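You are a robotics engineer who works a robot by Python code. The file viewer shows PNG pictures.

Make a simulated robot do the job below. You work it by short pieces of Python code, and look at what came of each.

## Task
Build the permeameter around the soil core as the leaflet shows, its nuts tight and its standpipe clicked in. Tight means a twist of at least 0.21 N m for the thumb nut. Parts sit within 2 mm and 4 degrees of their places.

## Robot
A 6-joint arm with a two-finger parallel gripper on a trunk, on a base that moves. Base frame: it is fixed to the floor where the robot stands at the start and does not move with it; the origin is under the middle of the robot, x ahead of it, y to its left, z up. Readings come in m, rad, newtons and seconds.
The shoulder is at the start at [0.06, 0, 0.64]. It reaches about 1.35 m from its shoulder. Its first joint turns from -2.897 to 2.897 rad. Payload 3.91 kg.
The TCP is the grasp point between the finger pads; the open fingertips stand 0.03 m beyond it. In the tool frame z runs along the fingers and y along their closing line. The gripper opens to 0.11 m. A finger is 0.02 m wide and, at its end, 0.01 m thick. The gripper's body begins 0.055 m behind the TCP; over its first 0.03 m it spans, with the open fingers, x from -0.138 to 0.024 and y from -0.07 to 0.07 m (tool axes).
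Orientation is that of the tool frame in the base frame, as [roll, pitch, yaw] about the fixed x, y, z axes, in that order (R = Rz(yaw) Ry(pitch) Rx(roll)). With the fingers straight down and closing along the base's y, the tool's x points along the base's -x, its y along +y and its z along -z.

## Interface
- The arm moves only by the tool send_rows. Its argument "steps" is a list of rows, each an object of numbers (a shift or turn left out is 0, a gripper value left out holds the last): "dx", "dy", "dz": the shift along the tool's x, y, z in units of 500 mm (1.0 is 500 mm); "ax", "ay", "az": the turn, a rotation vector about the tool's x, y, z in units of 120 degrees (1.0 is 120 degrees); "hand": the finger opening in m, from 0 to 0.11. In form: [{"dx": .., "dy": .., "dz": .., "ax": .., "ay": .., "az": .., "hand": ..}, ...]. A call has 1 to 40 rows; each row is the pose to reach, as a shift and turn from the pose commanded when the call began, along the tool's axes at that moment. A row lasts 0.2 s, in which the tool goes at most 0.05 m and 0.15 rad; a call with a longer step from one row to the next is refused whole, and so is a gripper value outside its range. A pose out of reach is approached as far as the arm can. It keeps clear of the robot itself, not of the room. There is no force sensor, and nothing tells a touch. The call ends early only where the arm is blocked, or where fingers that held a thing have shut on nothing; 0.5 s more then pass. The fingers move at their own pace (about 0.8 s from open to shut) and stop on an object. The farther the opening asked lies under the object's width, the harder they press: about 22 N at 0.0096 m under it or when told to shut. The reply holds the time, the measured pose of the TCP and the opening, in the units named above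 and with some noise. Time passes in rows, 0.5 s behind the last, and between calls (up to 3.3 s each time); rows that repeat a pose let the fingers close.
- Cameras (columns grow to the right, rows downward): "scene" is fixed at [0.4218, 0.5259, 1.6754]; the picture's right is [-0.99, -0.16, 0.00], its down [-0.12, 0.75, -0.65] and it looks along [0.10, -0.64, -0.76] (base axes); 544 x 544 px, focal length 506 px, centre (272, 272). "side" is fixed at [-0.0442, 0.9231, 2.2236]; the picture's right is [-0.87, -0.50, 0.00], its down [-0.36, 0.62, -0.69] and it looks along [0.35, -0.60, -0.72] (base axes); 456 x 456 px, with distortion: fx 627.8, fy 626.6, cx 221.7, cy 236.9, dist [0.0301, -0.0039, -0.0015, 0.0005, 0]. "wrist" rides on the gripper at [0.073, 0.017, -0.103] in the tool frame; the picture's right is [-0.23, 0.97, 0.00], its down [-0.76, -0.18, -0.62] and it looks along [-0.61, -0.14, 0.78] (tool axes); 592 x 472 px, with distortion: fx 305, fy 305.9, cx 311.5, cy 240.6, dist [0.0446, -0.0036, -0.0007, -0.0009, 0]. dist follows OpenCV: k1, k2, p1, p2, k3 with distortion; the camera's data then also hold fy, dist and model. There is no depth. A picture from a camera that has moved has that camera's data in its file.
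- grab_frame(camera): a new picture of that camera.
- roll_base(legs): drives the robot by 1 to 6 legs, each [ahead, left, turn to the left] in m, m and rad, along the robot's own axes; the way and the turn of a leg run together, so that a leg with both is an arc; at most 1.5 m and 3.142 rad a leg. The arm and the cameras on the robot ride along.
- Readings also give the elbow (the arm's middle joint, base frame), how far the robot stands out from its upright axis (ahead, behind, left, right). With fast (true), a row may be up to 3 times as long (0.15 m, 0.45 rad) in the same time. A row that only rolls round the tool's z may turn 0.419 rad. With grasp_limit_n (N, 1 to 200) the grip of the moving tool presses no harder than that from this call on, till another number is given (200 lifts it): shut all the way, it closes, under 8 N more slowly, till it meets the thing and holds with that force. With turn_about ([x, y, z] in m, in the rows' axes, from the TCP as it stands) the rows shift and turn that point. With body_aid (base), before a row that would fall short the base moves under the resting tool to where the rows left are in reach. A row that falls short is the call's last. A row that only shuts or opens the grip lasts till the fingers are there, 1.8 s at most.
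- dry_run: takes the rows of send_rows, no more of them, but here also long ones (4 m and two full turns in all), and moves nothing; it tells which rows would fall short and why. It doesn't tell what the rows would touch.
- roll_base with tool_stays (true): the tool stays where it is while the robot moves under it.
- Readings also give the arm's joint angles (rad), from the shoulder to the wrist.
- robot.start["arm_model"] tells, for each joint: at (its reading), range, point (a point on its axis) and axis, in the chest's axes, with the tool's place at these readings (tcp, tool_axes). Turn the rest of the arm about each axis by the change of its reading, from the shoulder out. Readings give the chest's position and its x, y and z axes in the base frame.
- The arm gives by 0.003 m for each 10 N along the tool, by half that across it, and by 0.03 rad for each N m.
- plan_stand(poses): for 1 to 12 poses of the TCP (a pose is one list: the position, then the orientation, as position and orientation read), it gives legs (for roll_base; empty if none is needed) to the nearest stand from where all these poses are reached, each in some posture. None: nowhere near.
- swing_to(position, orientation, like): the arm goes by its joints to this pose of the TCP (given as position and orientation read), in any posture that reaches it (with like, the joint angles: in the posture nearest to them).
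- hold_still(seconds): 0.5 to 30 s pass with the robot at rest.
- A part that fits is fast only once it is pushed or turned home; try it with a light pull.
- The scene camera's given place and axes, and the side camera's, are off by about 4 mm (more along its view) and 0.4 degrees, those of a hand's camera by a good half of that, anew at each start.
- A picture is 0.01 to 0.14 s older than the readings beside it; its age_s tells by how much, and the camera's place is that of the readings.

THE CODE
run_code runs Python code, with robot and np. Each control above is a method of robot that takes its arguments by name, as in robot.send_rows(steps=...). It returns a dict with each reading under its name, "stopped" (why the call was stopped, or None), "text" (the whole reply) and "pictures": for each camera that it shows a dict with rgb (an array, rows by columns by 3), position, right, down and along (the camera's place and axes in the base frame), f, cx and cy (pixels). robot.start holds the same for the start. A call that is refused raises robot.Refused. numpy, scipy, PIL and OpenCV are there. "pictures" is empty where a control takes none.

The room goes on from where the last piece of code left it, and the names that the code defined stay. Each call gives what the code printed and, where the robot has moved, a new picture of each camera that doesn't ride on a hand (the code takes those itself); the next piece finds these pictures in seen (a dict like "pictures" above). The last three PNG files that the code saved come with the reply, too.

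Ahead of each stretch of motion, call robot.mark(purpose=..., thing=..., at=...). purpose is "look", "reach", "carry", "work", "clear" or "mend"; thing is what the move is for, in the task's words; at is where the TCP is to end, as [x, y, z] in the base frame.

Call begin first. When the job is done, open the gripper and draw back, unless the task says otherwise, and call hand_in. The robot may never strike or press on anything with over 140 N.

Request:
begin()

```text
The code runs in /workdir/runs/start0.
time_s: 0.0
position: [0.3009, -0.512, 1.0896]
orientation: [3.141, -0.002, -3.139]
width: 0.1101
joint angles: [1.131, -0.049, 0.0, 1.59, 0.0, 1.597, -1.131]
elbow: [0.0671, -0.0178, 1.2344]
robot x, y, heading: [0.0027, -0.0027, -0.002]
stands out: [0.442, 0.305, 0.305, 0.582]
chest position: [0.0616, -0.0008, 0.639]
chest axes: [[1.0, 0.0, -0.0017], [0.0, 1.0, 0.0017], [0.0017, -0.0017, 1.0]]
at 0 s; pictures: scene, side
```

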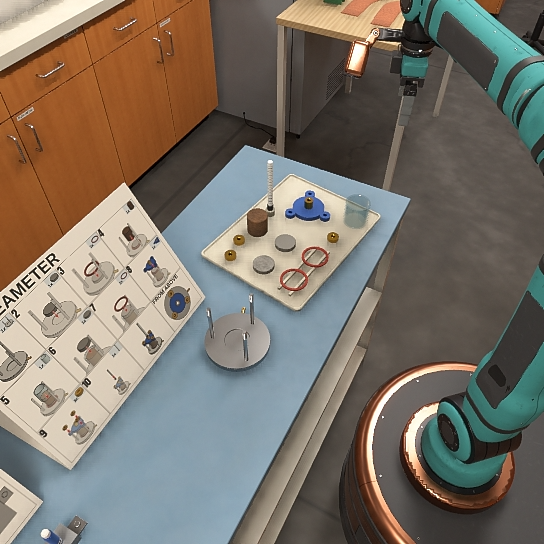

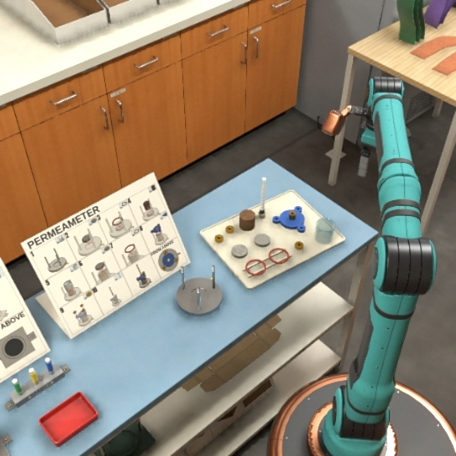

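```python
import cv2, json
from PIL import Image
print(robot.start.keys())
for k,v in robot.start.items():
    if k not in('pictures',): print(k, v)
P=robot.start['pictures']
for c in P:
    print(c,{k:v for k,v in P[c].items() if k!='rgb'})
def crop(img,x0,y0,x1,y1,s,name):
    a=Image.fromarray(np.asarray(img).astype(np.uint8)).crop((x0,y0,x1,y1))
    a=a.resize((int((x1-x0)*s),int((y1-y0)*s)),Image.LANCZOS); a.save(name)
crop(P['scene']['rgb'],0,170,220,480,4,'a.png')
crop(P['side']['rgb'],10,160,200,345,6,'b.png')
w=robot.grab_frame(camera='wrist')
print({k:v for k,v in w['pictures']['wrist'].items() if k!='rgb'})
Image.fromarray(w['pictures']['wrist']['rgb']).save('c.png')
```

```text
dict_keys(['stopped', 'text', 'time_s', 'position', 'orientation', 'width', 'joint angles', 'elbow', 'robot x, y, heading', 'stands out', 'chest position', 'chest axes', 'pictures', 'arm_model'])
stopped None
text time_s: 0.0
position: [0.3009, -0.512, 1.0896]
orientation: [3.141, -0.002, -3.139]
width: 0.1101
joint angles: [1.131, -0.049, 0.0, 1.59, 0.0, 1.597, -1.131]
elbow: [0.0671, -0.0178, 1.2344]
robot x, y, heading: [0.0027, -0.0027, -0.002]
stands out: [0.442, 0.305, 0.305, 0.582]
chest position: [0.0616, -0.0008, 0.639]
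chest axes: [[1.0, 0.0, -0.0017], [0.0, 1.0, 0.0017], [0.0017, -0.0017, 1.0]]
time_s 0.0
position [0.3009, -0.512, 1.0896]
orientation [3.141, -0.002, -3.139]
width 0.1101
joint angles [1.131, -0.049, 0.0, 1.59, 0.0, 1.597, -1.131]
elbow [0.0671, -0.0178, 1.2344]
robot x, y, heading [0.0027, -0.0027, -0.002]
stands out [0.442, 0.305, 0.305, 0.582]
chest position [0.0616, -0.0008, 0.639]
chest axes [[1.0, 0.0, -0.0017], [0.0, 1.0, 0.0017], [0.0017, -0.0017, 1.0]]
arm_model {'at': [1.13097, -0.04852, 0.0, 1.58999, -0.00017, 1.59785, -1.1315], 'range': [[-2.86234, 2.86234], [-1.46608, 2.05949], [0.0, 0.0], [0.03491, 2.56563], [-2.86234, 2.86234], [-2.00713, 2.00713], [-3.00197, 3.00197]], 'point': [[-0.0009, 0.0008, -0.1494], [-0.0011, 0.0011, 0.0006], [-0.0051, 0.0092, 0.1782], [0.0053, -0.0138, 0.595], [0.0792, -0.1708, 0.6467], [0.2375, -0.5073, 0.6585], [0.2377, -0.5076, 0.5885]], 'axis': [[0.0017, -0.0017, -1.0], [0.9048, 0.4258, 0.0009], [0.0, 0.0, 0.0], [0.9048, 0.4258, 0.0009], [0.4256, -0.9044, 0.0315], [0.9048, 0.4258, 0.0006], [0.0025, -0.0038, -1.0]], 'slides': [False, False, False, False, False, False, False], 'tcp': [0.2381, -0.5081, 0.4535], 'tool_axes': [[-1.0, -0.0006, -0.0025], [-0.0006, 1.0, -0.0038], [0.0025, -0.0038, -1.0]]}
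scene {'position': array([0.4218, 0.5259, 1.6754]), 'right': array([-0.987 , -0.1604,  0.    ]), 'down': array([-0.1215,  0.7474, -0.6531]), 'along': array([ 0.1048, -0.6447, -0.7572]), 'f': 505.9, 'cx': 272.0, 'cy': 272.0, 'age_s': 0.051}
wrist {'position': array([ 0.2286, -0.4949,  1.1935]), 'right': array([2.263e-01, 9.741e-01, 2.000e-04]), 'down': array([ 0.7619, -0.1771,  0.6229]), 'along': array([ 0.6068, -0.1408, -0.7823]), 'f': 305.0, 'cx': 311.5, 'cy': 240.6, 'fy': 305.9, 'dist': array([ 0.0446, -0.0036, -0.0007, -0.0009,  0.    ]), 'model': 'radial', 'age_s': 0.04}
side {'position': array([-0.0442,  0.9231,  2.2236]), 'right': array([-0.8652, -0.5014,  0.    ]), 'down': array([-0.3616,  0.624 , -0.6928]), 'along': array([ 0.3473, -0.5994, -0.7211]), 'f': 627.8, 'cx': 221.7, 'cy': 236.9, 'fy': 626.6, 'dist': array([ 0.0301, -0.0039, -0.0015,  0.0005,  0.    ]), 'model': 'radial', 'age_s': 0.048}
{'position': array([ 0.2286, -0.4949,  1.1935]), 'right': array([2.263e-01, 9.741e-01, 2.000e-04]), 'down': array([ 0.7619, -0.1771,  0.6229]), 'along': array([ 0.6068, -0.1408, -0.7823]), 'f': 305.0, 'cx': 311.5, 'cy': 240.6, 'fy': 305.9, 'dist': array([ 0.0446, -0.0036, -0.0007, -0.0009,  0.    ]), 'model': 'radial', 'age_s': 0.04}
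at 0 s; pictures: a.png, b.png, c.png
```

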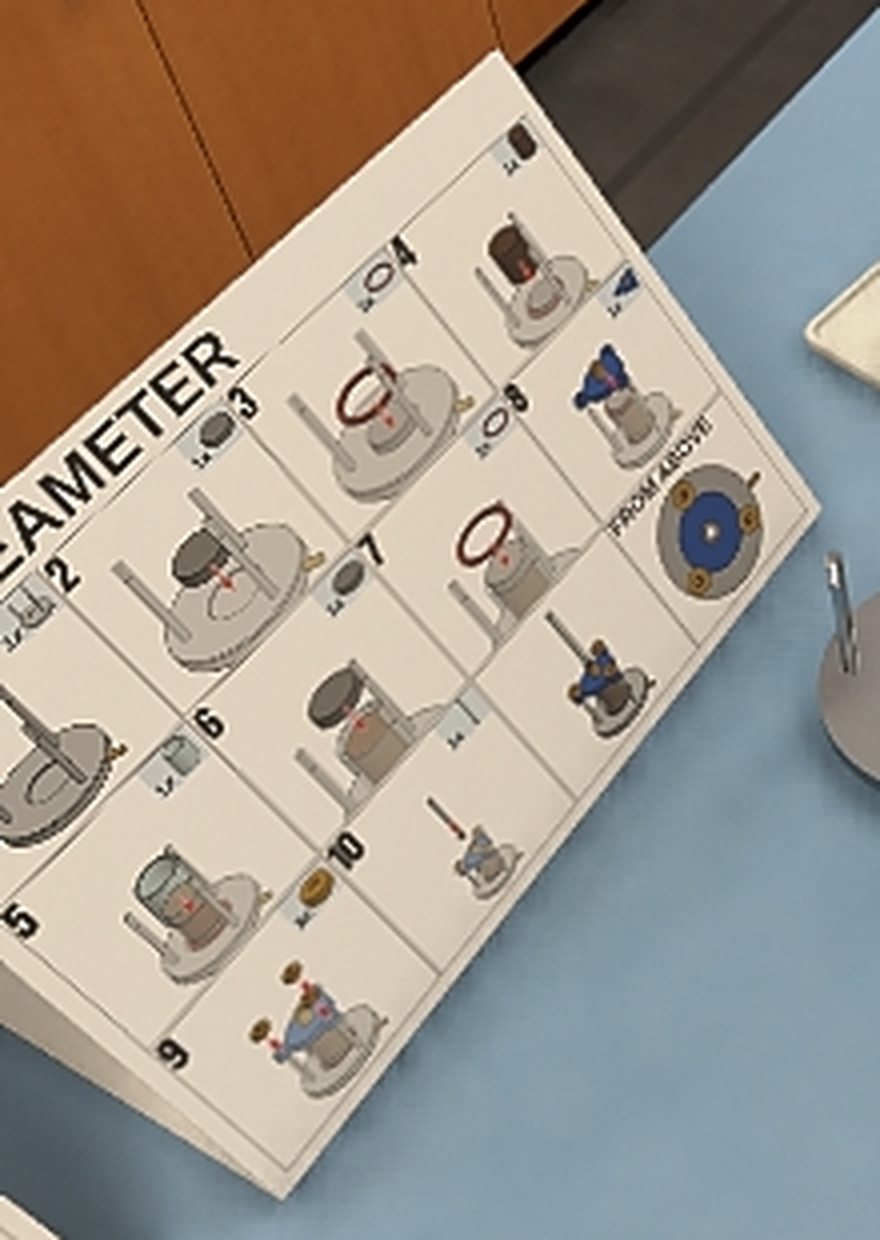

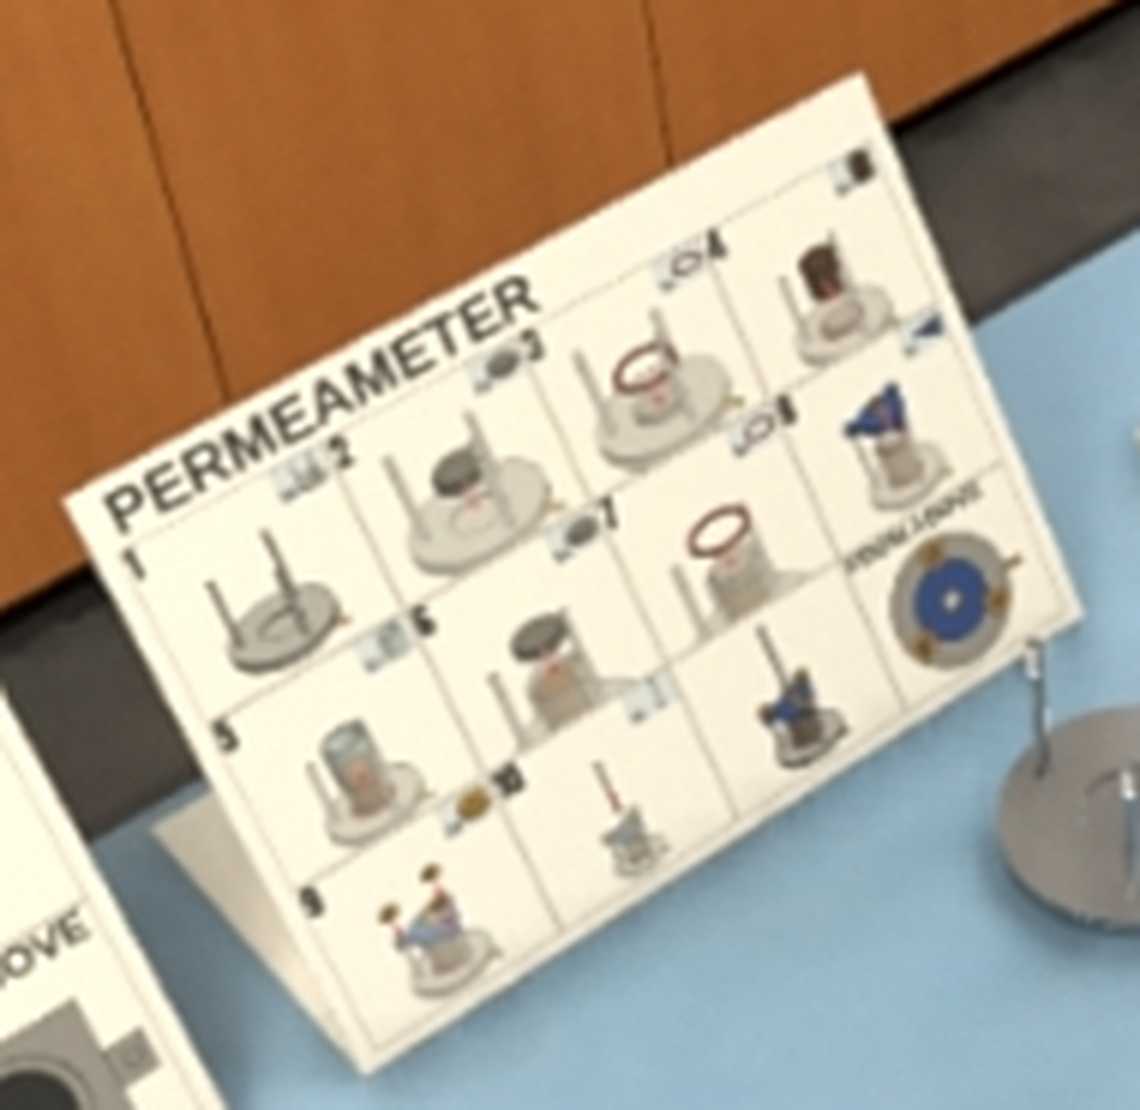

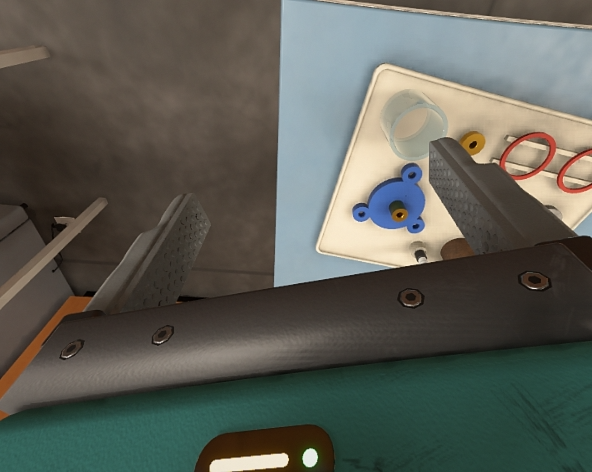

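```python
def avg(cam,n=8):
    ims=[];
    for i in range(n):
        r=robot.grab_frame(camera=cam); p=r['pictures'][cam]; ims.append(p['rgb'].astype(float))
    p=dict(p); p['rgb']=np.clip(np.mean(ims,0),0,255); p['t']=r.get('time_s'); p['tcp']=r.get('position'); p['ori']=r.get('orientation')
    return p
S0=avg('scene',12); D0=avg('side',12); W0=avg('wrist',12)
print(S0['t'],W0['t'],W0['tcp'])
crop(S0['rgb'],190,140,400,380,5,'a.png')
crop(D0['rgb'],165,165,355,325,6,'b.png')
crop(W0['rgb'],300,50,592,280,4,'c.png')
```

```text
None None None
at 0 s; pictures: a.png, b.png, c.png
```

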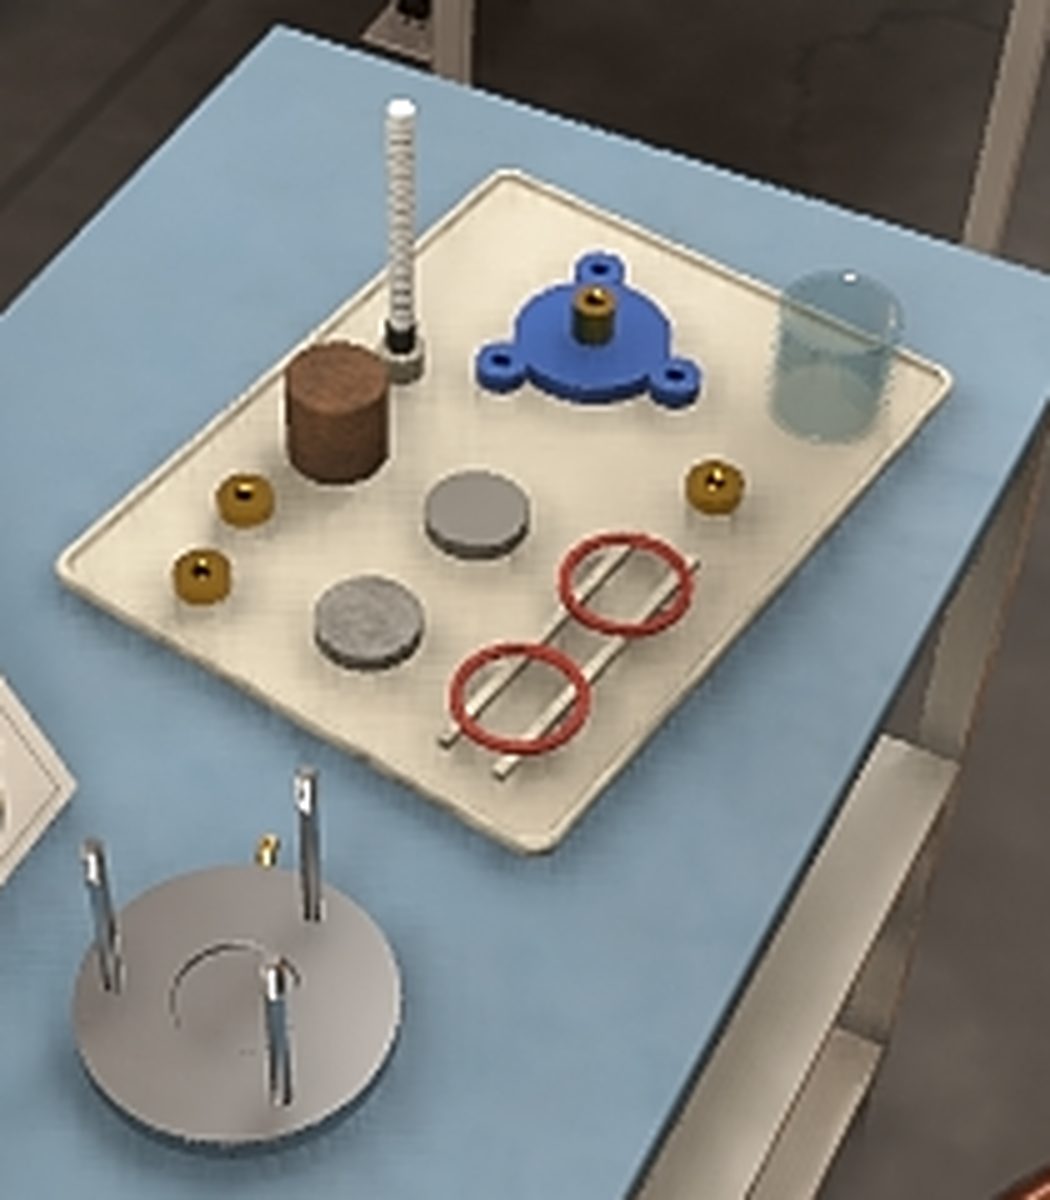

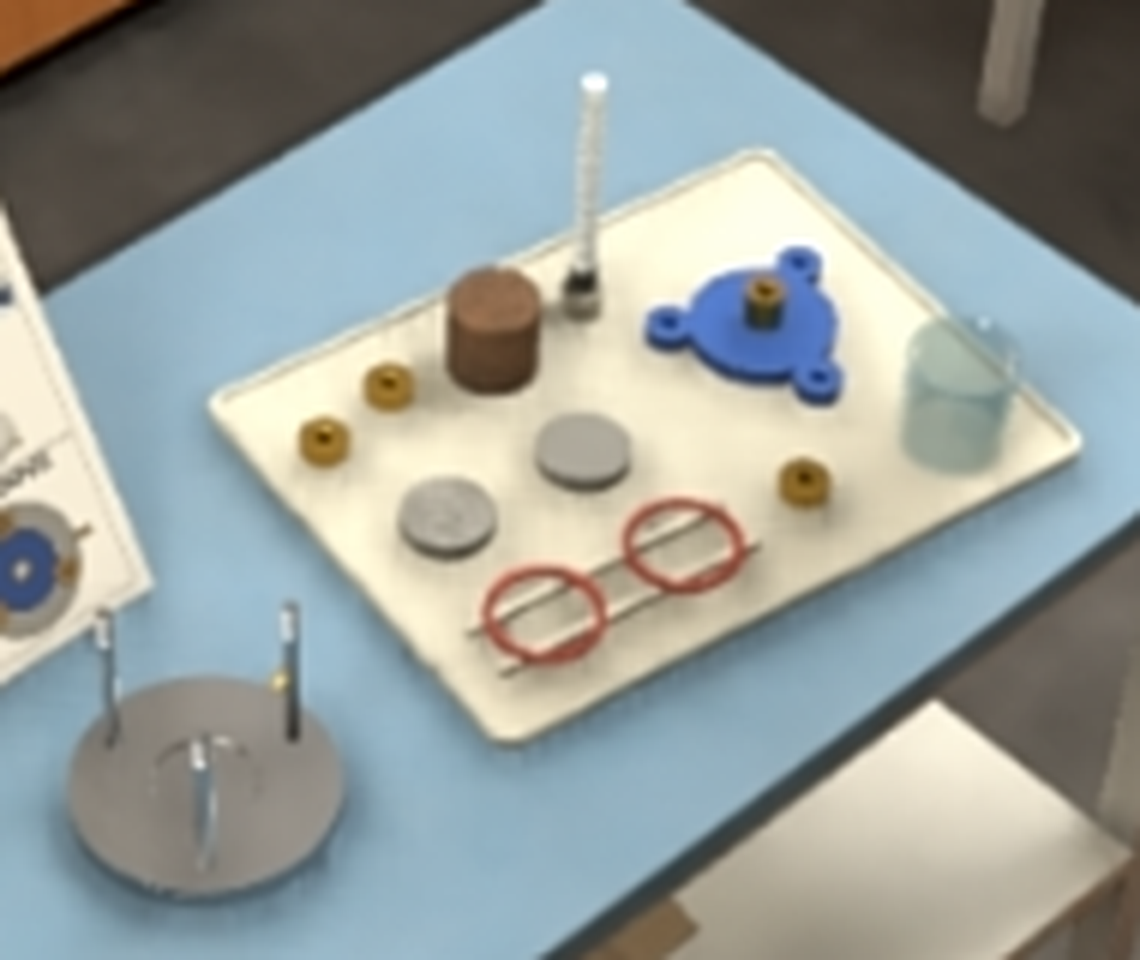

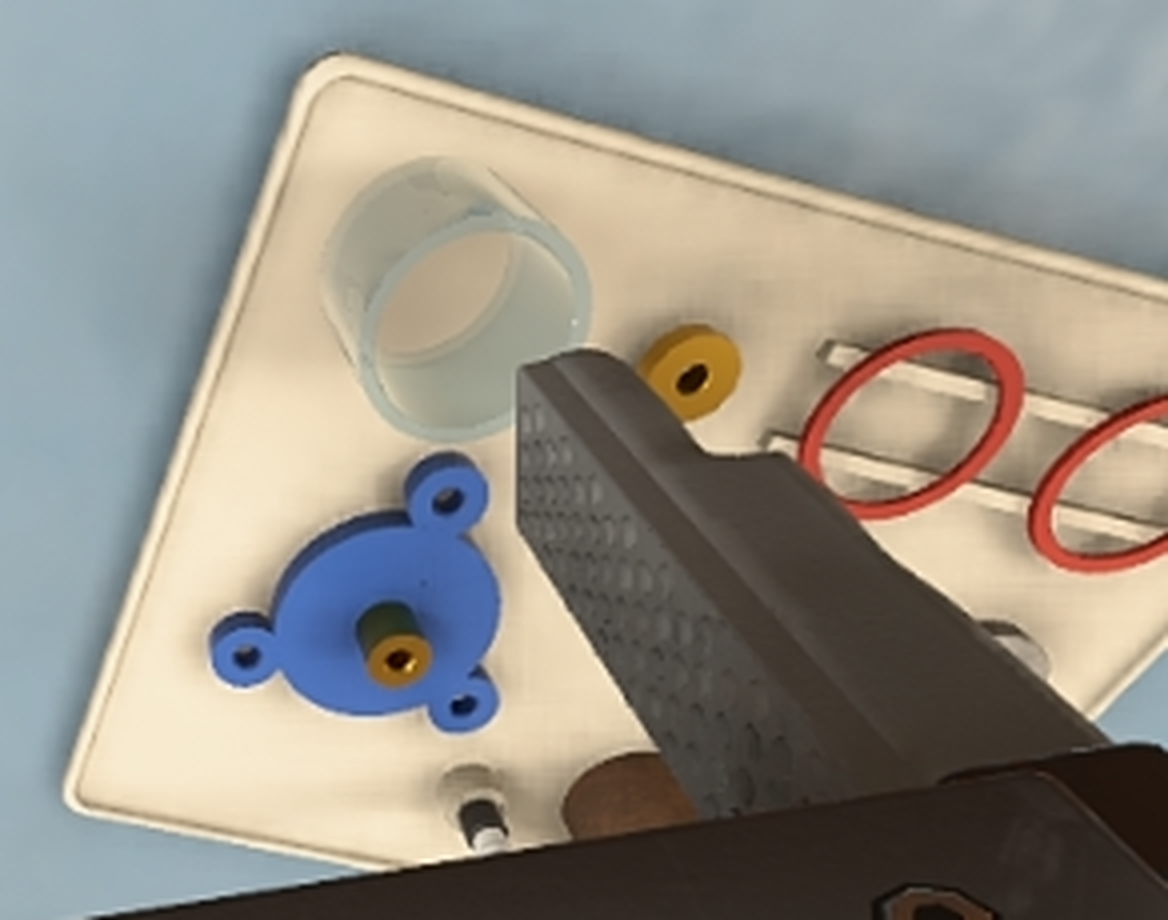

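```python
from scipy.spatial.transform import Rotation as Rot
from scipy.optimize import least_squares
def camRt(p):
    R=np.array([p['right'],p['down'],p['along']],float)
    U,_,Vt=np.linalg.svd(R); R=U@Vt
    return R,np.array(p['position'],float)
def camK(p):
    return np.array([[p['f'],0,p['cx']],[0,p.get('fy',p['f']),p['cy']],[0,0,1.]]), np.array(p.get('dist',np.zeros(5)),float)
def proj(p,X):
    X=np.atleast_2d(np.array(X,float)); R,t=camRt(p); K,d=camK(p)
    Y=(X-t)@R.T; x=Y[:,0]/Y[:,2]; y=Y[:,1]/Y[:,2]; r2=x*x+y*y
    k=1+d[0]*r2+d[1]*r2*r2+d[4]*r2**3
    xd=x*k+2*d[2]*x*y+d[3]*(r2+2*x*x); yd=y*k+d[2]*(r2+2*y*y)+2*d[3]*x*y
    return np.c_[K[0,0]*xd+K[0,2],K[1,1]*yd+K[1,2]]
def ray(p,uv):
    R,t=camRt(p); K,d=camK(p)
    uv=np.atleast_2d(np.array(uv,float))
    n=cv2.undistortPointsIter(uv.reshape(-1,1,2),K,d,None,None,(cv2.TERM_CRITERIA_COUNT|cv2.TERM_CRITERIA_EPS,50,1e-10)).reshape(-1,2)
    v=np.c_[n,np.ones(len(n))]@R
    return t,v/np.linalg.norm(v,axis=1,keepdims=True)
def onz(p,uv,z):
    t,v=ray(p,uv); return t+v*((z-t[2])/v[:,2])[:,None]
def tri(obs):
    A=np.zeros((3,3));b=np.zeros(3);L=[]
    for p,uv in obs:
        t,v=ray(p,uv);v=v[0];M=np.eye(3)-np.outer(v,v);A+=M;b+=M@t;L.append((t,M))
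    X=np.linalg.solve(A,b); return X,[round(1000*np.linalg.norm(M@(X-t)),1) for t,M in L]
np.set_printoptions(precision=4,suppress=True,linewidth=150)
sa=lambda x,y:(190+x/5-0.5,140+y/5-0.5)
sb=lambda x,y:(165+x/6-0.5,165+y/6-0.5)
sc=lambda x,y:(300+x/4-0.5,50+y/4-0.5)
pts={'captop':((595,298),(764,290),(399,660)),'lugfar':((599,268),(799,262),(245,656)),'lugL':((500,361),(668,322),(462,705)),'lugR':((675,376),(819,377),(447,497)),
'nut3':((715,480),(805,477),(692,378)),'ring1':((626,583),(684,544),(914,425)),'ring2':((520,697),(545,613),None),'nut1':((202,570),(324,436),None),'nut2':((244,494),(388,381),None),
'stoneA':((369,616),(448,511),None),'stoneB':((477,509),(584,446),None),'core':((337,378),(493,301),None),'pipe':((401,107),(594,82),None),
'st1':((92,846),(103,613),None),'st2':((305,772),(289,605),None),'st3':((273,962),(199,740),None),'base':((238,1002),(207,783),None),
'tray1':((508,170),(763,148),(66,805)),'tray2':((953,377),(1083,441),(325,55)),'tray3':((538,852),(508,742),None),'tray4':((56,568),(208,404),None)}
for k,(a,b,c) in pts.items():
    o=[(S0,sa(*a)),(D0,sb(*b))]
    X,e=tri(o); s=f'{k} {X} {e}'
    if c: X,e=tri(o+[(W0,sc(*c))]); s+=f' | {X} {e}'
    print(s)
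# leaflet rectification
def rect(p,q,name,W=1400,H=1000):
    M=cv2.getPerspectiveTransform(np.float32(q),np.float32([[0,0],[W,0],[W,H],[0,H]]))
    o=cv2.warpPerspective(p['rgb'].astype(np.float32),M,(W,H),flags=cv2.INTER_LANCZOS4)
    Image.fromarray(np.clip(o,0,255).astype(np.uint8)).save(name)
qd=[(10+x/6-.5,160+y/6-.5) for x,y in [(62,498),(860,70),(1083,615),(367,1075)]]
qs=[(x/4-.5,170+y/4-.5) for x,y in [(497,50),(820,511),(285,1198)]]
LQ=[tri([(S0,qs[i]),(D0,qd[i+1])])[0] for i in range(3)]
LQ=[LQ[0]+LQ[2]-LQ[1]]+LQ; print(np.array(LQ))
rect(S0,proj(S0,LQ),'a.png'); rect(D0,qd,'b.png')
```

```text
captop [ 0.4853 -0.4355  0.8378] [np.float64(2.5), np.float64(2.5)] | [ 0.4842 -0.4306  0.8423] [np.float64(2.8), np.float64(2.4), np.float64(0.4)]
lugfar [ 0.4881 -0.4897  0.8119] [np.float64(2.1), np.float64(2.1)] | [ 0.4862 -0.4811  0.8195] [np.float64(2.7), np.float64(2.3), np.float64(0.6)]
lugL [ 0.5297 -0.415   0.8086] [np.float64(1.7), np.float64(1.7)] | [ 0.527  -0.4045  0.8187] [np.float64(2.4), np.float64(2.3), np.float64(0.4)]
lugR [ 0.4417 -0.4171  0.8094] [np.float64(1.8), np.float64(1.8)] | [ 0.4398 -0.4078  0.8182] [np.float64(2.7), np.float64(2.1), np.float64(0.7)]
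nut3 [ 0.416  -0.3452  0.8116] [np.float64(1.5), np.float64(1.5)] | [ 0.4143 -0.3351  0.8219] [np.float64(2.4), np.float64(2.3), np.float64(0.5)]
ring1 [ 0.4514 -0.2784  0.8042] [np.float64(1.4), np.float64(1.4)] | [ 0.4486 -0.2655  0.8186] [np.float64(2.9), np.float64(2.6), np.float64(0.6)]
ring2 [ 0.4913 -0.2033  0.8021] [np.float64(1.4), np.float64(1.4)]
nut1 [ 0.6476 -0.2515  0.8065] [np.float64(2.2), np.float64(2.2)]
nut2 [ 0.6377 -0.3013  0.809 ] [np.float64(2.2), np.float64(2.2)]
stoneA [ 0.5662 -0.2382  0.8045] [np.float64(1.6), np.float64(1.6)]
stoneB [ 0.5266 -0.3123  0.8065] [np.float64(1.6), np.float64(1.6)]
core [ 0.5989 -0.3431  0.8518] [np.float64(2.2), np.float64(2.2)]
pipe [ 0.5771 -0.4027  0.9676] [np.float64(2.3), np.float64(2.3)]
st1 [ 0.6372 -0.0288  0.8907] [np.float64(1.1), np.float64(1.1)]
st2 [ 0.5619 -0.0731  0.8961] [np.float64(1.3), np.float64(1.3)]
st3 [0.558  0.0133 0.8907] [np.float64(1.7), np.float64(1.7)]
base [ 0.586  -0.033   0.7894] [np.float64(0.3), np.float64(0.3)]
tray1 [ 0.5461 -0.5654  0.8099] [np.float64(1.8), np.float64(1.8)] | [ 0.5451 -0.561   0.8137] [np.float64(1.8), np.float64(2.0), np.float64(0.3)]
tray2 [ 0.3039 -0.4466  0.8039] [np.float64(0.5), np.float64(0.5)] | [ 0.3032 -0.4361  0.8137] [np.float64(2.1), np.float64(2.0), np.float64(0.7)]
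tray3 [ 0.4733 -0.1318  0.7858] [np.float64(0.6), np.float64(0.6)]
tray4 [ 0.7191 -0.2517  0.7945] [np.float64(2.9), np.float64(2.9)]
[[ 0.9562  0.2352  1.0563]
 [ 0.8164 -0.1693  1.0637]
 [ 0.6837 -0.1394  0.7766]
 [ 0.8236  0.2651  0.7692]]
at 0 s; pictures: a.png, b.png
```

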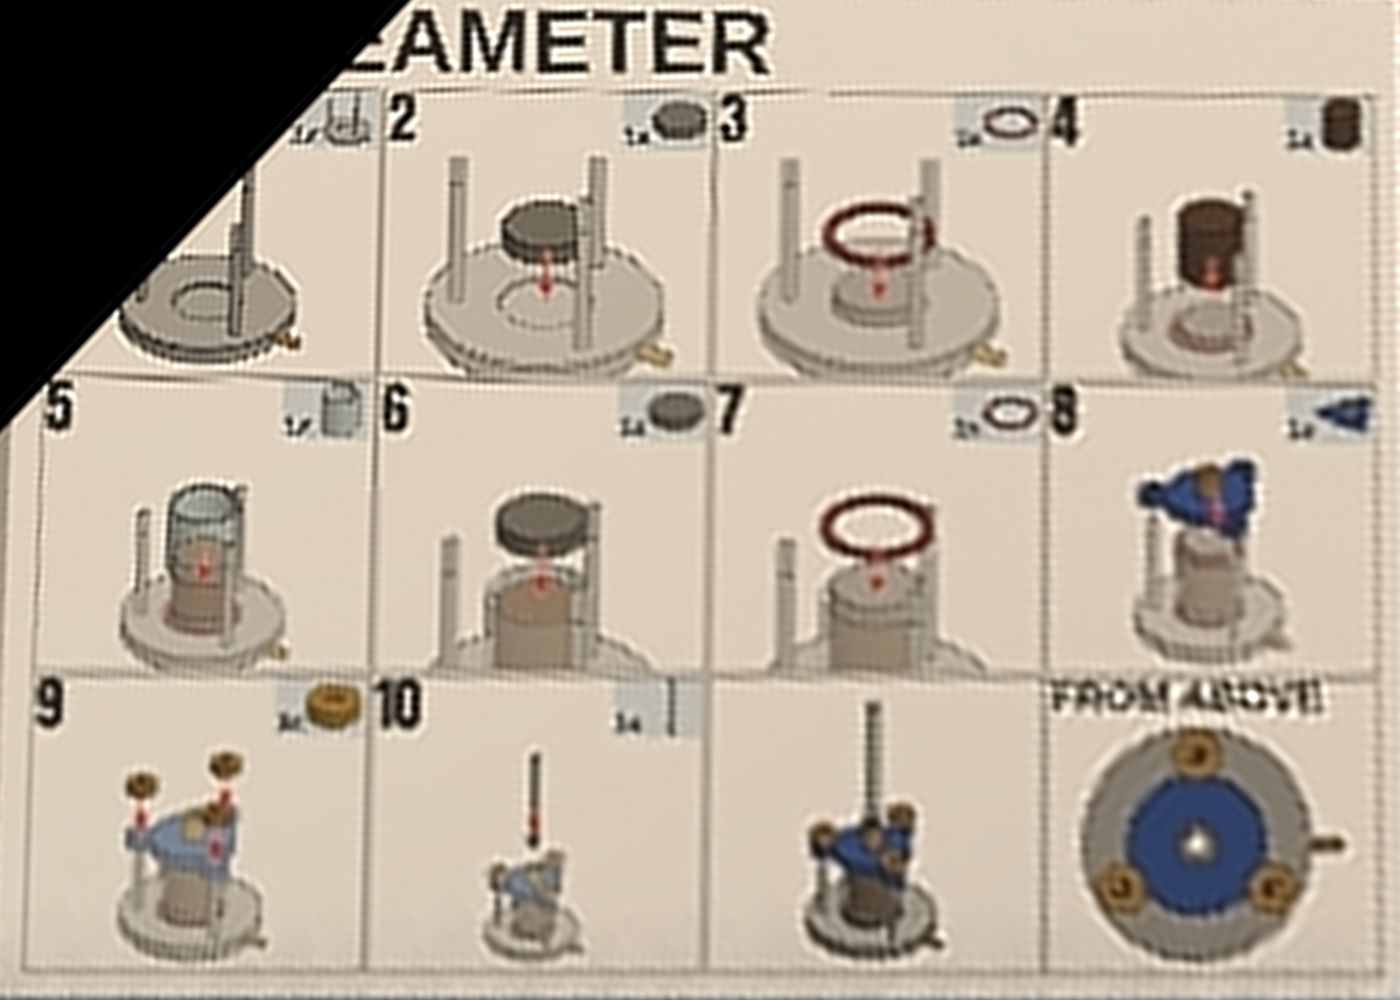

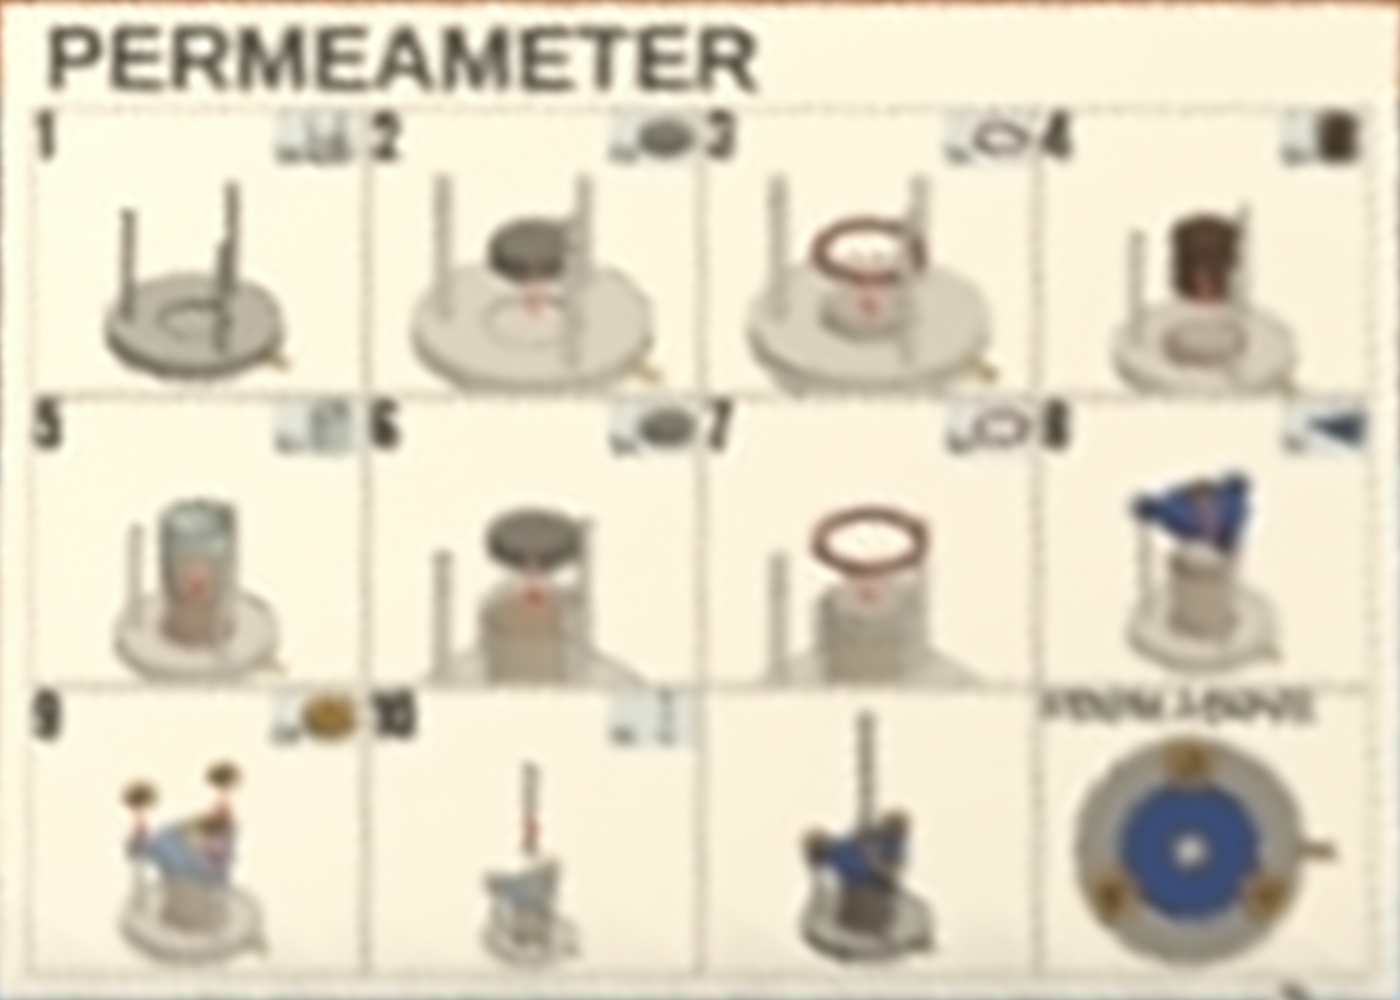

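```python
crop(S0['rgb'],330,0,470,140,7,'a.png')
crop(D0['rgb'],305,65,425,195,7,'b.png')
crop(W0['rgb'],0,0,592,472,2,'c.png')
r=robot.grab_frame(camera='wrist'); print(r.keys(), r['text'])
```

```text
dict_keys(['stopped', 'text', 'taken', 'pictures']) taken
at 0 s; pictures: a.png, b.png, c.png
```

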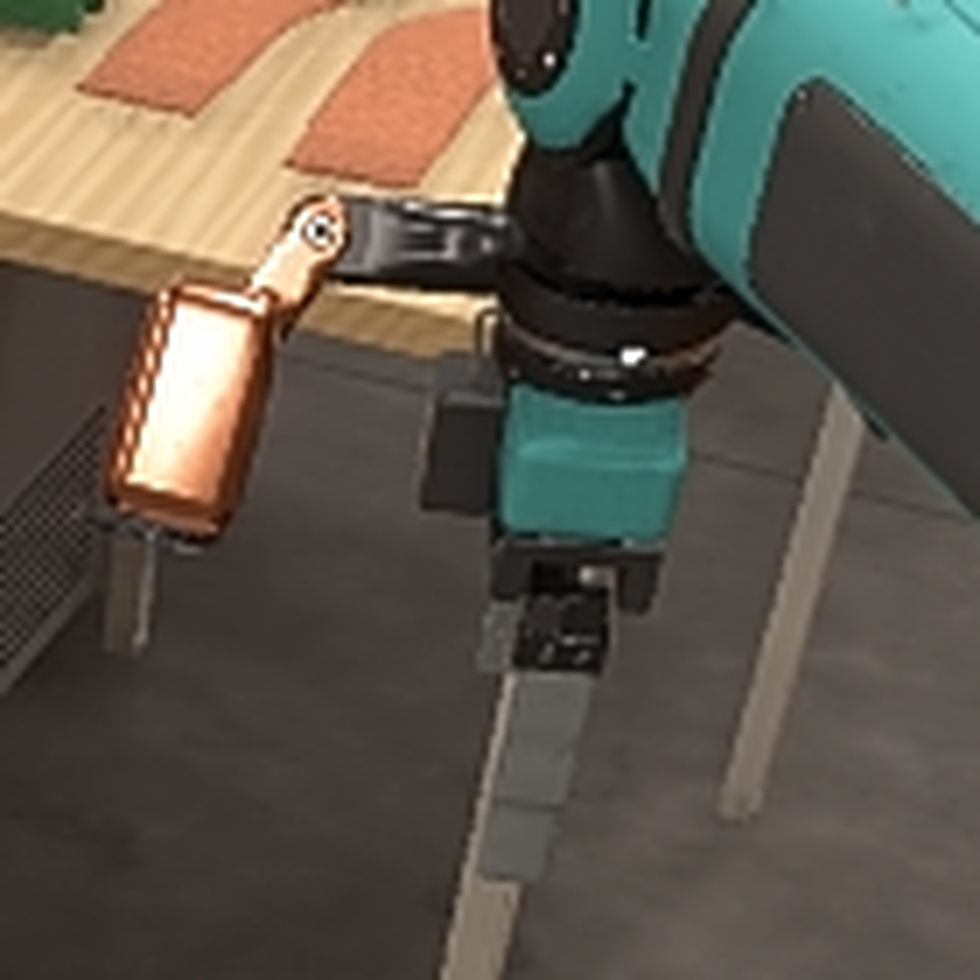

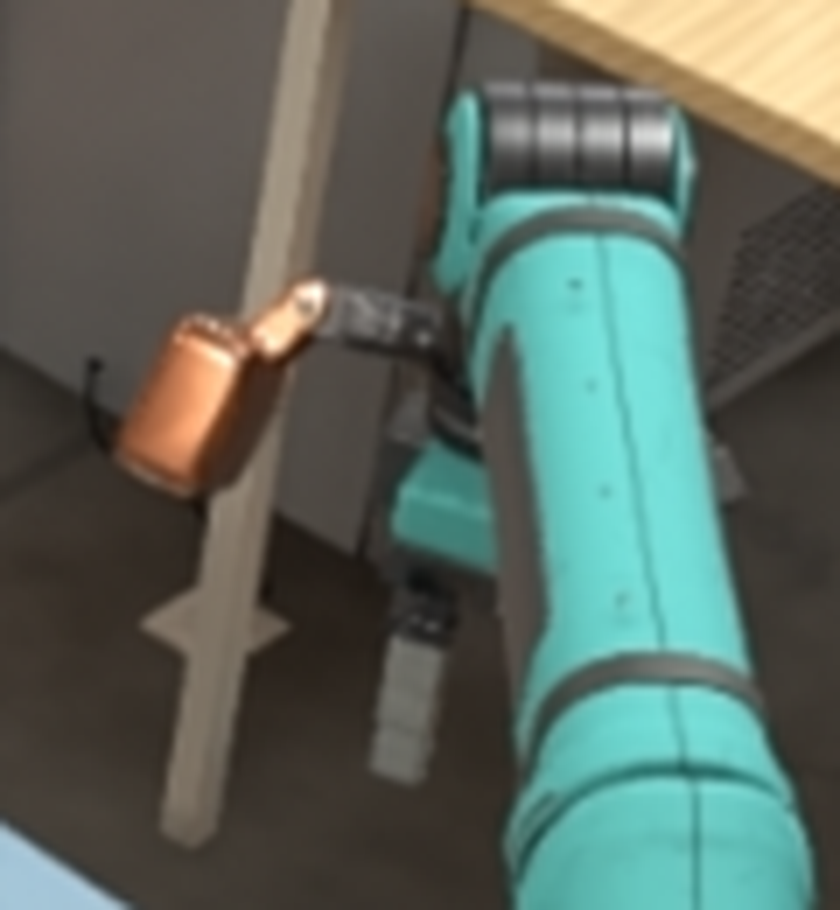

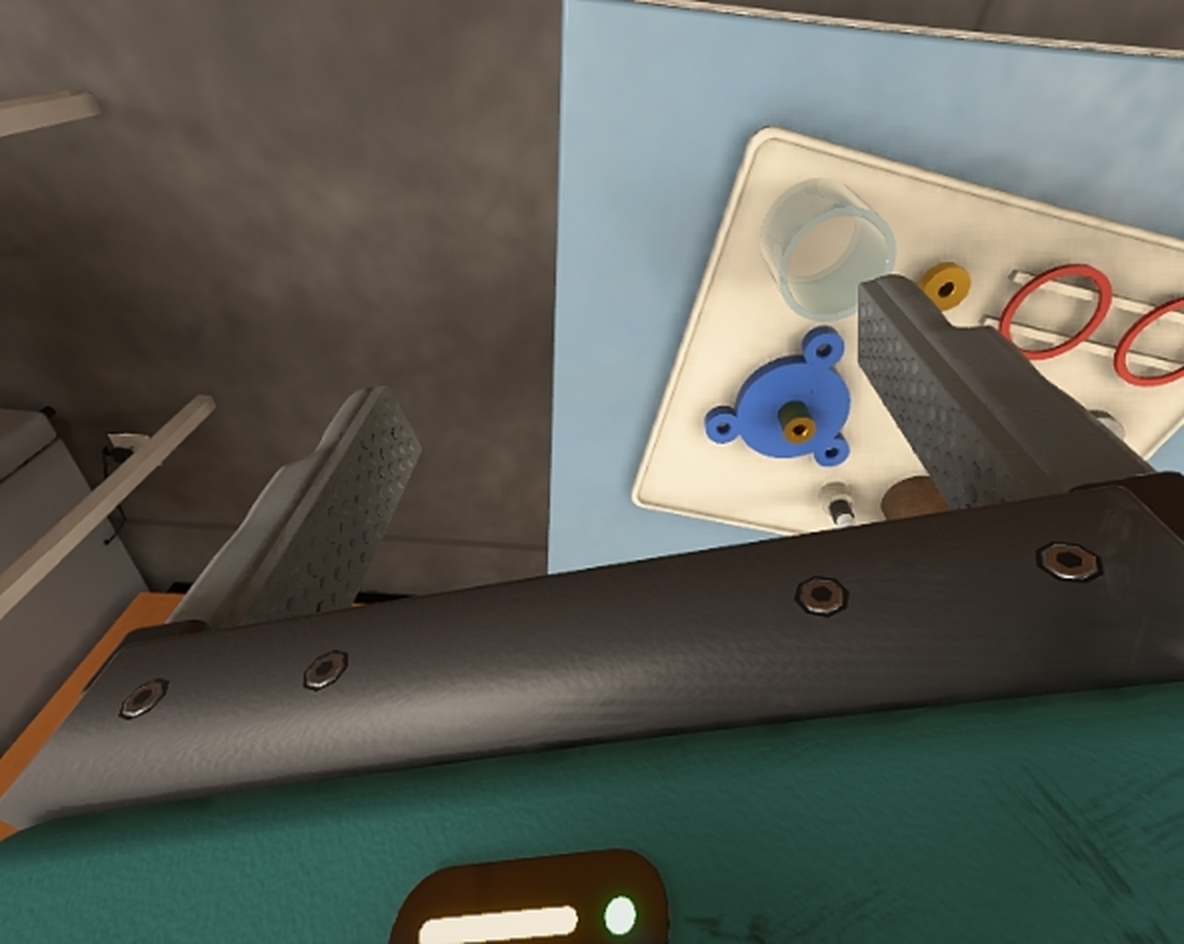

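```python
def Rof(o): return Rot.from_euler('xyz',o).as_matrix()
p0=np.array(robot.start['position']); R0=Rof(robot.start['orientation'])
Rc,tc=camRt(W0)
print('cam in tool',R0.T@(tc-p0)); print(Rc@R0)
WT=dict(W0); WT['position']=R0.T@(tc-p0); M=Rc@R0; WT['right'],WT['down'],WT['along']=M
def onplane(p,uv,ax,val):
    t,v=ray(p,uv); return t+v*((val-t[ax])/v[:,ax])[:,None]
h=lambda x,y:(x/2-.5,y/2-.5)
print('body edge',onplane(WT,[h(215,630),h(548,574),h(900,520),h(1120,488),h(130,645)],0,0.024))
print('tip corners proj',proj(WT,[[.01,.055,.03],[-.01,.055,.03],[.01,-.055,.03],[-.01,-.055,.03],[.01,.065,.03],[.01,-.065,.03]])*2+1)
print('right finger on y=.055',onplane(WT,[h(859,284),h(859,361),h(950,510),h(1012,500)],1,0.055))
print('left finger on y=-.055',onplane(WT,[h(392,391),h(421,450),h(352,605),h(240,625)],1,-0.055))
print('right finger side x=.01',onplane(WT,[h(859,284),h(897,275),h(920,288),h(952,327),h(992,327),h(1045,380),h(1150,474),h(1070,490)],0,0.01))
for top,bot in [((92,846),(112,988)),((305,772),(313,916)),((273,962),(280,1101))]:
    B=onz(S0,sa(*bot),0.81)[0]; t,v=ray(S0,sa(*top)); v=v[0]
    s=np.linalg.lstsq(v[:2,None],(B-t)[:2],rcond=None)[0][0]; print(B,t+s*v)
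print(robot.grab_frame(camera='wrist')['pictures']['wrist']['position'],robot.grab_frame(camera='wrist')['pictures']['wrist']['position'])
```

```text
cam in tool [ 0.0725  0.0173 -0.1037]
[[-0.2288  0.9735 -0.0001]
 [-0.7603 -0.1787 -0.6246]
 [-0.608  -0.1428  0.781 ]]
body edge [[ 0.024  -0.0452 -0.0556]
 [ 0.024  -0.003  -0.0557]
 [ 0.024   0.0355 -0.0562]
 [ 0.024   0.0555 -0.0566]
 [ 0.024  -0.0566 -0.0557]]
tip corners proj [[852.8546 289.2362]
 [852.4668 368.2797]
 [397.9538 388.8457]
 [432.2322 452.6758]
 [900.2651 278.4308]
 [360.6934 396.6707]]
right finger on y=.055 [[ 0.0129  0.055   0.0255]
 [-0.0053  0.055   0.0248]
 [-0.0065  0.055  -0.0258]
 [ 0.0094  0.055  -0.0416]]
left finger on y=-.055 [[ 0.0112 -0.055   0.0269]
 [-0.0058 -0.055   0.0255]
 [-0.0059 -0.055  -0.0255]
 [ 0.0133 -0.055  -0.0449]]
right finger side x=.01 [[ 0.01    0.0569  0.0319]
 [ 0.01    0.065   0.0321]
 [ 0.01    0.0667  0.0234]
 [ 0.01    0.0658  0.0048]
 [ 0.01    0.0714  0.0018]
 [ 0.01    0.0707 -0.0174]
 [ 0.01    0.0708 -0.0414]
 [ 0.01    0.0615 -0.042 ]]
[ 0.6341 -0.0187  0.81  ] [ 0.6331 -0.0191  0.9062]
[ 0.5601 -0.0668  0.81  ] [ 0.5603 -0.0668  0.9065]
[0.5564 0.0221 0.81  ] [0.5552 0.0218 0.9068]
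[ 0.2286 -0.4949  1.1935] [ 0.2286 -0.4949  1.1935]
at 0 s; pictures: none, as the robot has not moved
```

```python
from scipy.spatial.transform import Slerp
R0n=np.diag([-1.,1,-1])
def Rt(yaw,tilt=0): return Rot.from_euler('z',yaw,degrees=True).as_matrix()@Rot.from_euler('y',tilt,degrees=True).as_matrix()@R0n
ST={'p':p0.copy(),'R':R0.copy(),'hand':0.11,'last':robot.start}
LOG=[]
def rows_from(poses):
    rows=[]
    for p,R,hd in poses:
        d=ST['R'].T@(np.array(p)-ST['p'])/0.5
        a=Rot.from_matrix(ST['R'].T@R).as_rotvec()/np.radians(120)
        r=dict(dx=float(d[0]),dy=float(d[1]),dz=float(d[2]),ax=float(a[0]),ay=float(a[1]),az=float(a[2]))
        if hd is not None: r['hand']=float(hd)
        rows.append(r)
    return rows
def path(wps,R=None,hand=None,v=0.04,w=0.12,blend=0.03,acc=0.015,rspan=(0,1),hspan=(0,0.6)):
    """smooth path through waypoints from the commanded pose"""
    P=[ST['p']]+[np.array(x,float) for x in wps]; R=ST['R'] if R is None else R
    pts=[P[0]]
    for i in range(1,len(P)-1):
        a,b,c=P[i-1],P[i],P[i+1]; la,lc=np.linalg.norm(b-a),np.linalg.norm(c-b)
        r=min(blend,la*.5,lc*.5); s=b+(a-b)/la*r; e=b+(c-b)/lc*r
        for t in np.linspace(0,1,12): pts.append((1-t)**2*s+2*t*(1-t)*b+t*t*e)
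    pts.append(P[-1]); pts=np.array(pts)
    s=np.r_[0,np.cumsum(np.linalg.norm(np.diff(pts,axis=0),axis=1))]; L=s[-1]
    rv=Rot.from_matrix(ST['R'].T@R).as_rotvec(); ang=np.linalg.norm(rv)
    n=1
    while True:
        k=np.arange(n); sp=np.minimum(np.minimum((k+.7)*acc,(n-k-.3)*acc),v)
        u=np.cumsum(sp)/sp.sum(); ur=np.clip((u-rspan[0])/(rspan[1]-rspan[0]),0,1)
        if sp.sum()>=L and np.max(np.diff(np.r_[0,ur]))*ang<=w: break
        n+=1
    out=[]
    for ui,uri in zip(u,ur):
        p=np.array([np.interp(ui*L,s,pts[:,j]) for j in range(3)]) if L>1e-9 else P[-1]
        hd=None
        if hand is not None and ui>=hspan[0]: hd=hand
        out.append((p,ST['R']@Rot.from_rotvec(rv*uri).as_matrix(),hd))
    return out
def report(r):
    mp=np.array(r['position']); mR=Rof(r['orientation'])
    print('t',r['time_s'],'stopped',r['stopped'],'pos',mp,'meas-cmd mm',np.round((mp-ST['p'])*1000,1),'rot mrad',np.round(Rot.from_matrix(mR@ST['R'].T).as_rotvec()*1000,1),'w',r['width'],'q',r['joint angles'])
def send(poses,**kw):
    r=robot.send_rows(steps=rows_from(poses),**kw)
    ST['p']=np.array(poses[-1][0],float); ST['R']=poses[-1][1].copy(); ST['last']=r
    for _,_,hd in poses:
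        if hd is not None: ST['hand']=hd
    LOG.append((ST['p'].copy(),ST['R'].copy(),{k:v for k,v in r.items() if k!='pictures'}))
    report(r)
    if r['stopped']: print(r['text'])
    return r
def camat(p,R):
    c=dict(WT); c['position']=p+R@WT['position']
    for k in('right','down','along'): c[k]=R@WT[k]
    return c
OBJ={'stoneA':(0.564,-0.227,0.816),'stoneB':(0.525,-0.301,0.817),'ring1':(0.4486,-0.2655,0.8186),'ring2':(0.489,-0.189,0.818),'core':(0.597,-0.333,0.861),'nut1':(0.644,-0.238,0.821),'nut2':(0.634,-0.29,0.821),'nut3':(0.414,-0.335,0.822),'cap':(0.484,-0.431,0.842),'base':(0.5835,-0.021,0.81),'st1':(0.634,-0.019,0.905),'st2':(0.56,-0.067,0.905),'st3':(0.556,0.022,0.905)}
for p,t in [((0.44,-0.33,1.06),4),((0.52,-0.25,1.02),6),((0.55,-0.235,0.98),8),((0.568,-0.227,0.90),8)]:
    c=camat(np.array(p),Rt(2.7*t/8,t)); print(p,{k:tuple(np.round(proj(c,v)[0]).astype(int).tolist()) for k,v in OBJ.items()})
print(robot.dry_run(steps=rows_from(path([(0.44,-0.33,1.06),(0.568,-0.227,0.90),(0.568,-0.227,0.84)],Rt(2.7,8))))['text'])
```

```text
(0.44, -0.33, 1.06) {'stoneA': (415, 191), 'stoneB': (352, 173), 'ring1': (377, 99), 'ring2': (451, 122), 'core': (337, 246), 'nut1': (409, 246), 'nut2': (371, 246), 'nut3': (305, 78), 'cap': (234, 170), 'base': (595, 170), 'st1': (654, 252), 'st2': (625, 196), 'st3': (752, 171)}
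(0.52, -0.25, 1.02) {'stoneA': (346, 160), 'stoneB': (267, 135), 'ring1': (282, 34), 'ring2': (378, 69), 'core': (250, 224), 'nut1': (346, 229), 'nut2': (301, 229), 'nut3': (185, 0), 'cap': (110, 122), 'base': (557, 136), 'st1': (622, 229), 'st2': (580, 151), 'st3': (741, 116)}
(0.55, -0.235, 0.98) {'stoneA': (329, 151), 'stoneB': (236, 120), 'ring1': (249, -5), 'ring2': (364, 41), 'core': (214, 224), 'nut1': (330, 233), 'nut2': (278, 231), 'nut3': (129, -52), 'cap': (42, 98), 'base': (575, 127), 'st1': (663, 234), 'st2': (615, 132), 'st3': (829, 86)}
(0.568, -0.227, 0.9) {'stoneA': (314, 158), 'stoneB': (181, 115), 'ring1': (183, -85), 'ring2': (363, -6), 'core': (150, 261), 'nut1': (318, 265), 'nut2': (249, 263), 'nut3': (-26, -176), 'cap': (-130, 77), 'base': (666, 123), 'st1': (858, 298), 'st2': (825, 130), 'st3': (1257, 47)}
every row is in reach
at 0 s; pictures: scene, side
```

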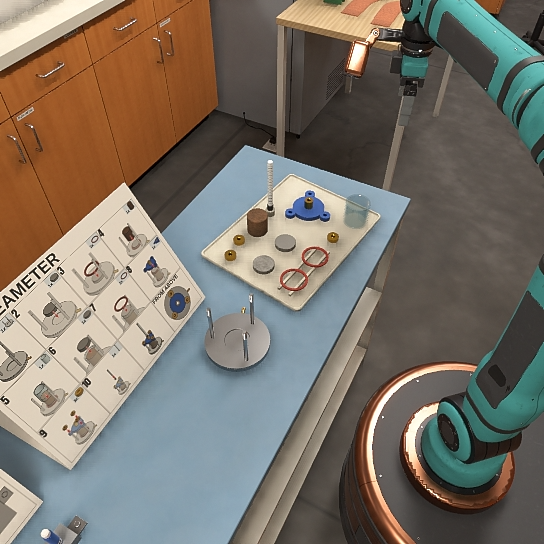

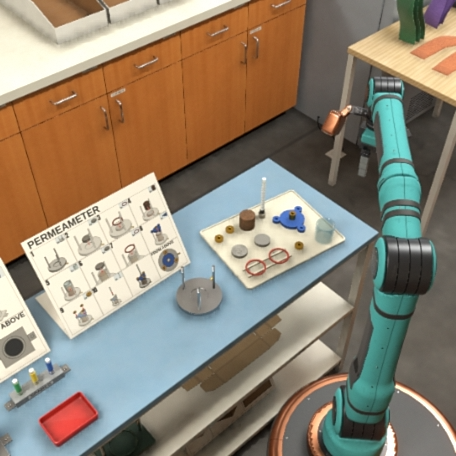

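```python
V={'w0':W0}
def snap(name,n=6,s=2):
    p=avg('wrist',n); p['cmd']=(ST['p'].copy(),ST['R'].copy()); p['meas']=(np.array(ST['last']['position']),Rof(ST['last']['orientation'])); p['w']=ST['last']['width']; V[name]=p
    Rc,tc=camRt(p); Rw,tw=camRt(WT); R=Rc.T@Rw; p['tool']=(tc-R@tw,R)
    print(name,'tool by cam',p['tool'][0],'vs meas mm',np.round((p['tool'][0]-p['meas'][0])*1000,2),'mrad',np.round(Rot.from_matrix(R@p['meas'][1].T).as_rotvec()*1000,1))
    crop(p['rgb'],0,0,592,472,s,'w.png'); return p
robot.mark(purpose='reach',thing='lower porous stone',at=[0.568,-0.227,0.84])
r=send(path([(0.49,-0.28,1.02)],Rt(2,5)))
print(list(r['pictures'].keys()))
snap('w1');
```

```text
t 3.2 stopped None pos [ 0.4909 -0.2796  1.0216] meas-cmd mm [0.9 0.4 1.6] rot mrad [-3.5 -1.4 -4. ] w 0.1101 q [0.557, -0.117, 0.0, 1.785, -0.049, 1.541, -0.585]
[]
w1 tool by cam [ 0.4898 -0.2799  1.0206] vs meas mm [-1.09 -0.27 -1.05] mrad [1.2 0.1 1.2]
at 3 s; pictures: scene, side, w.png
```

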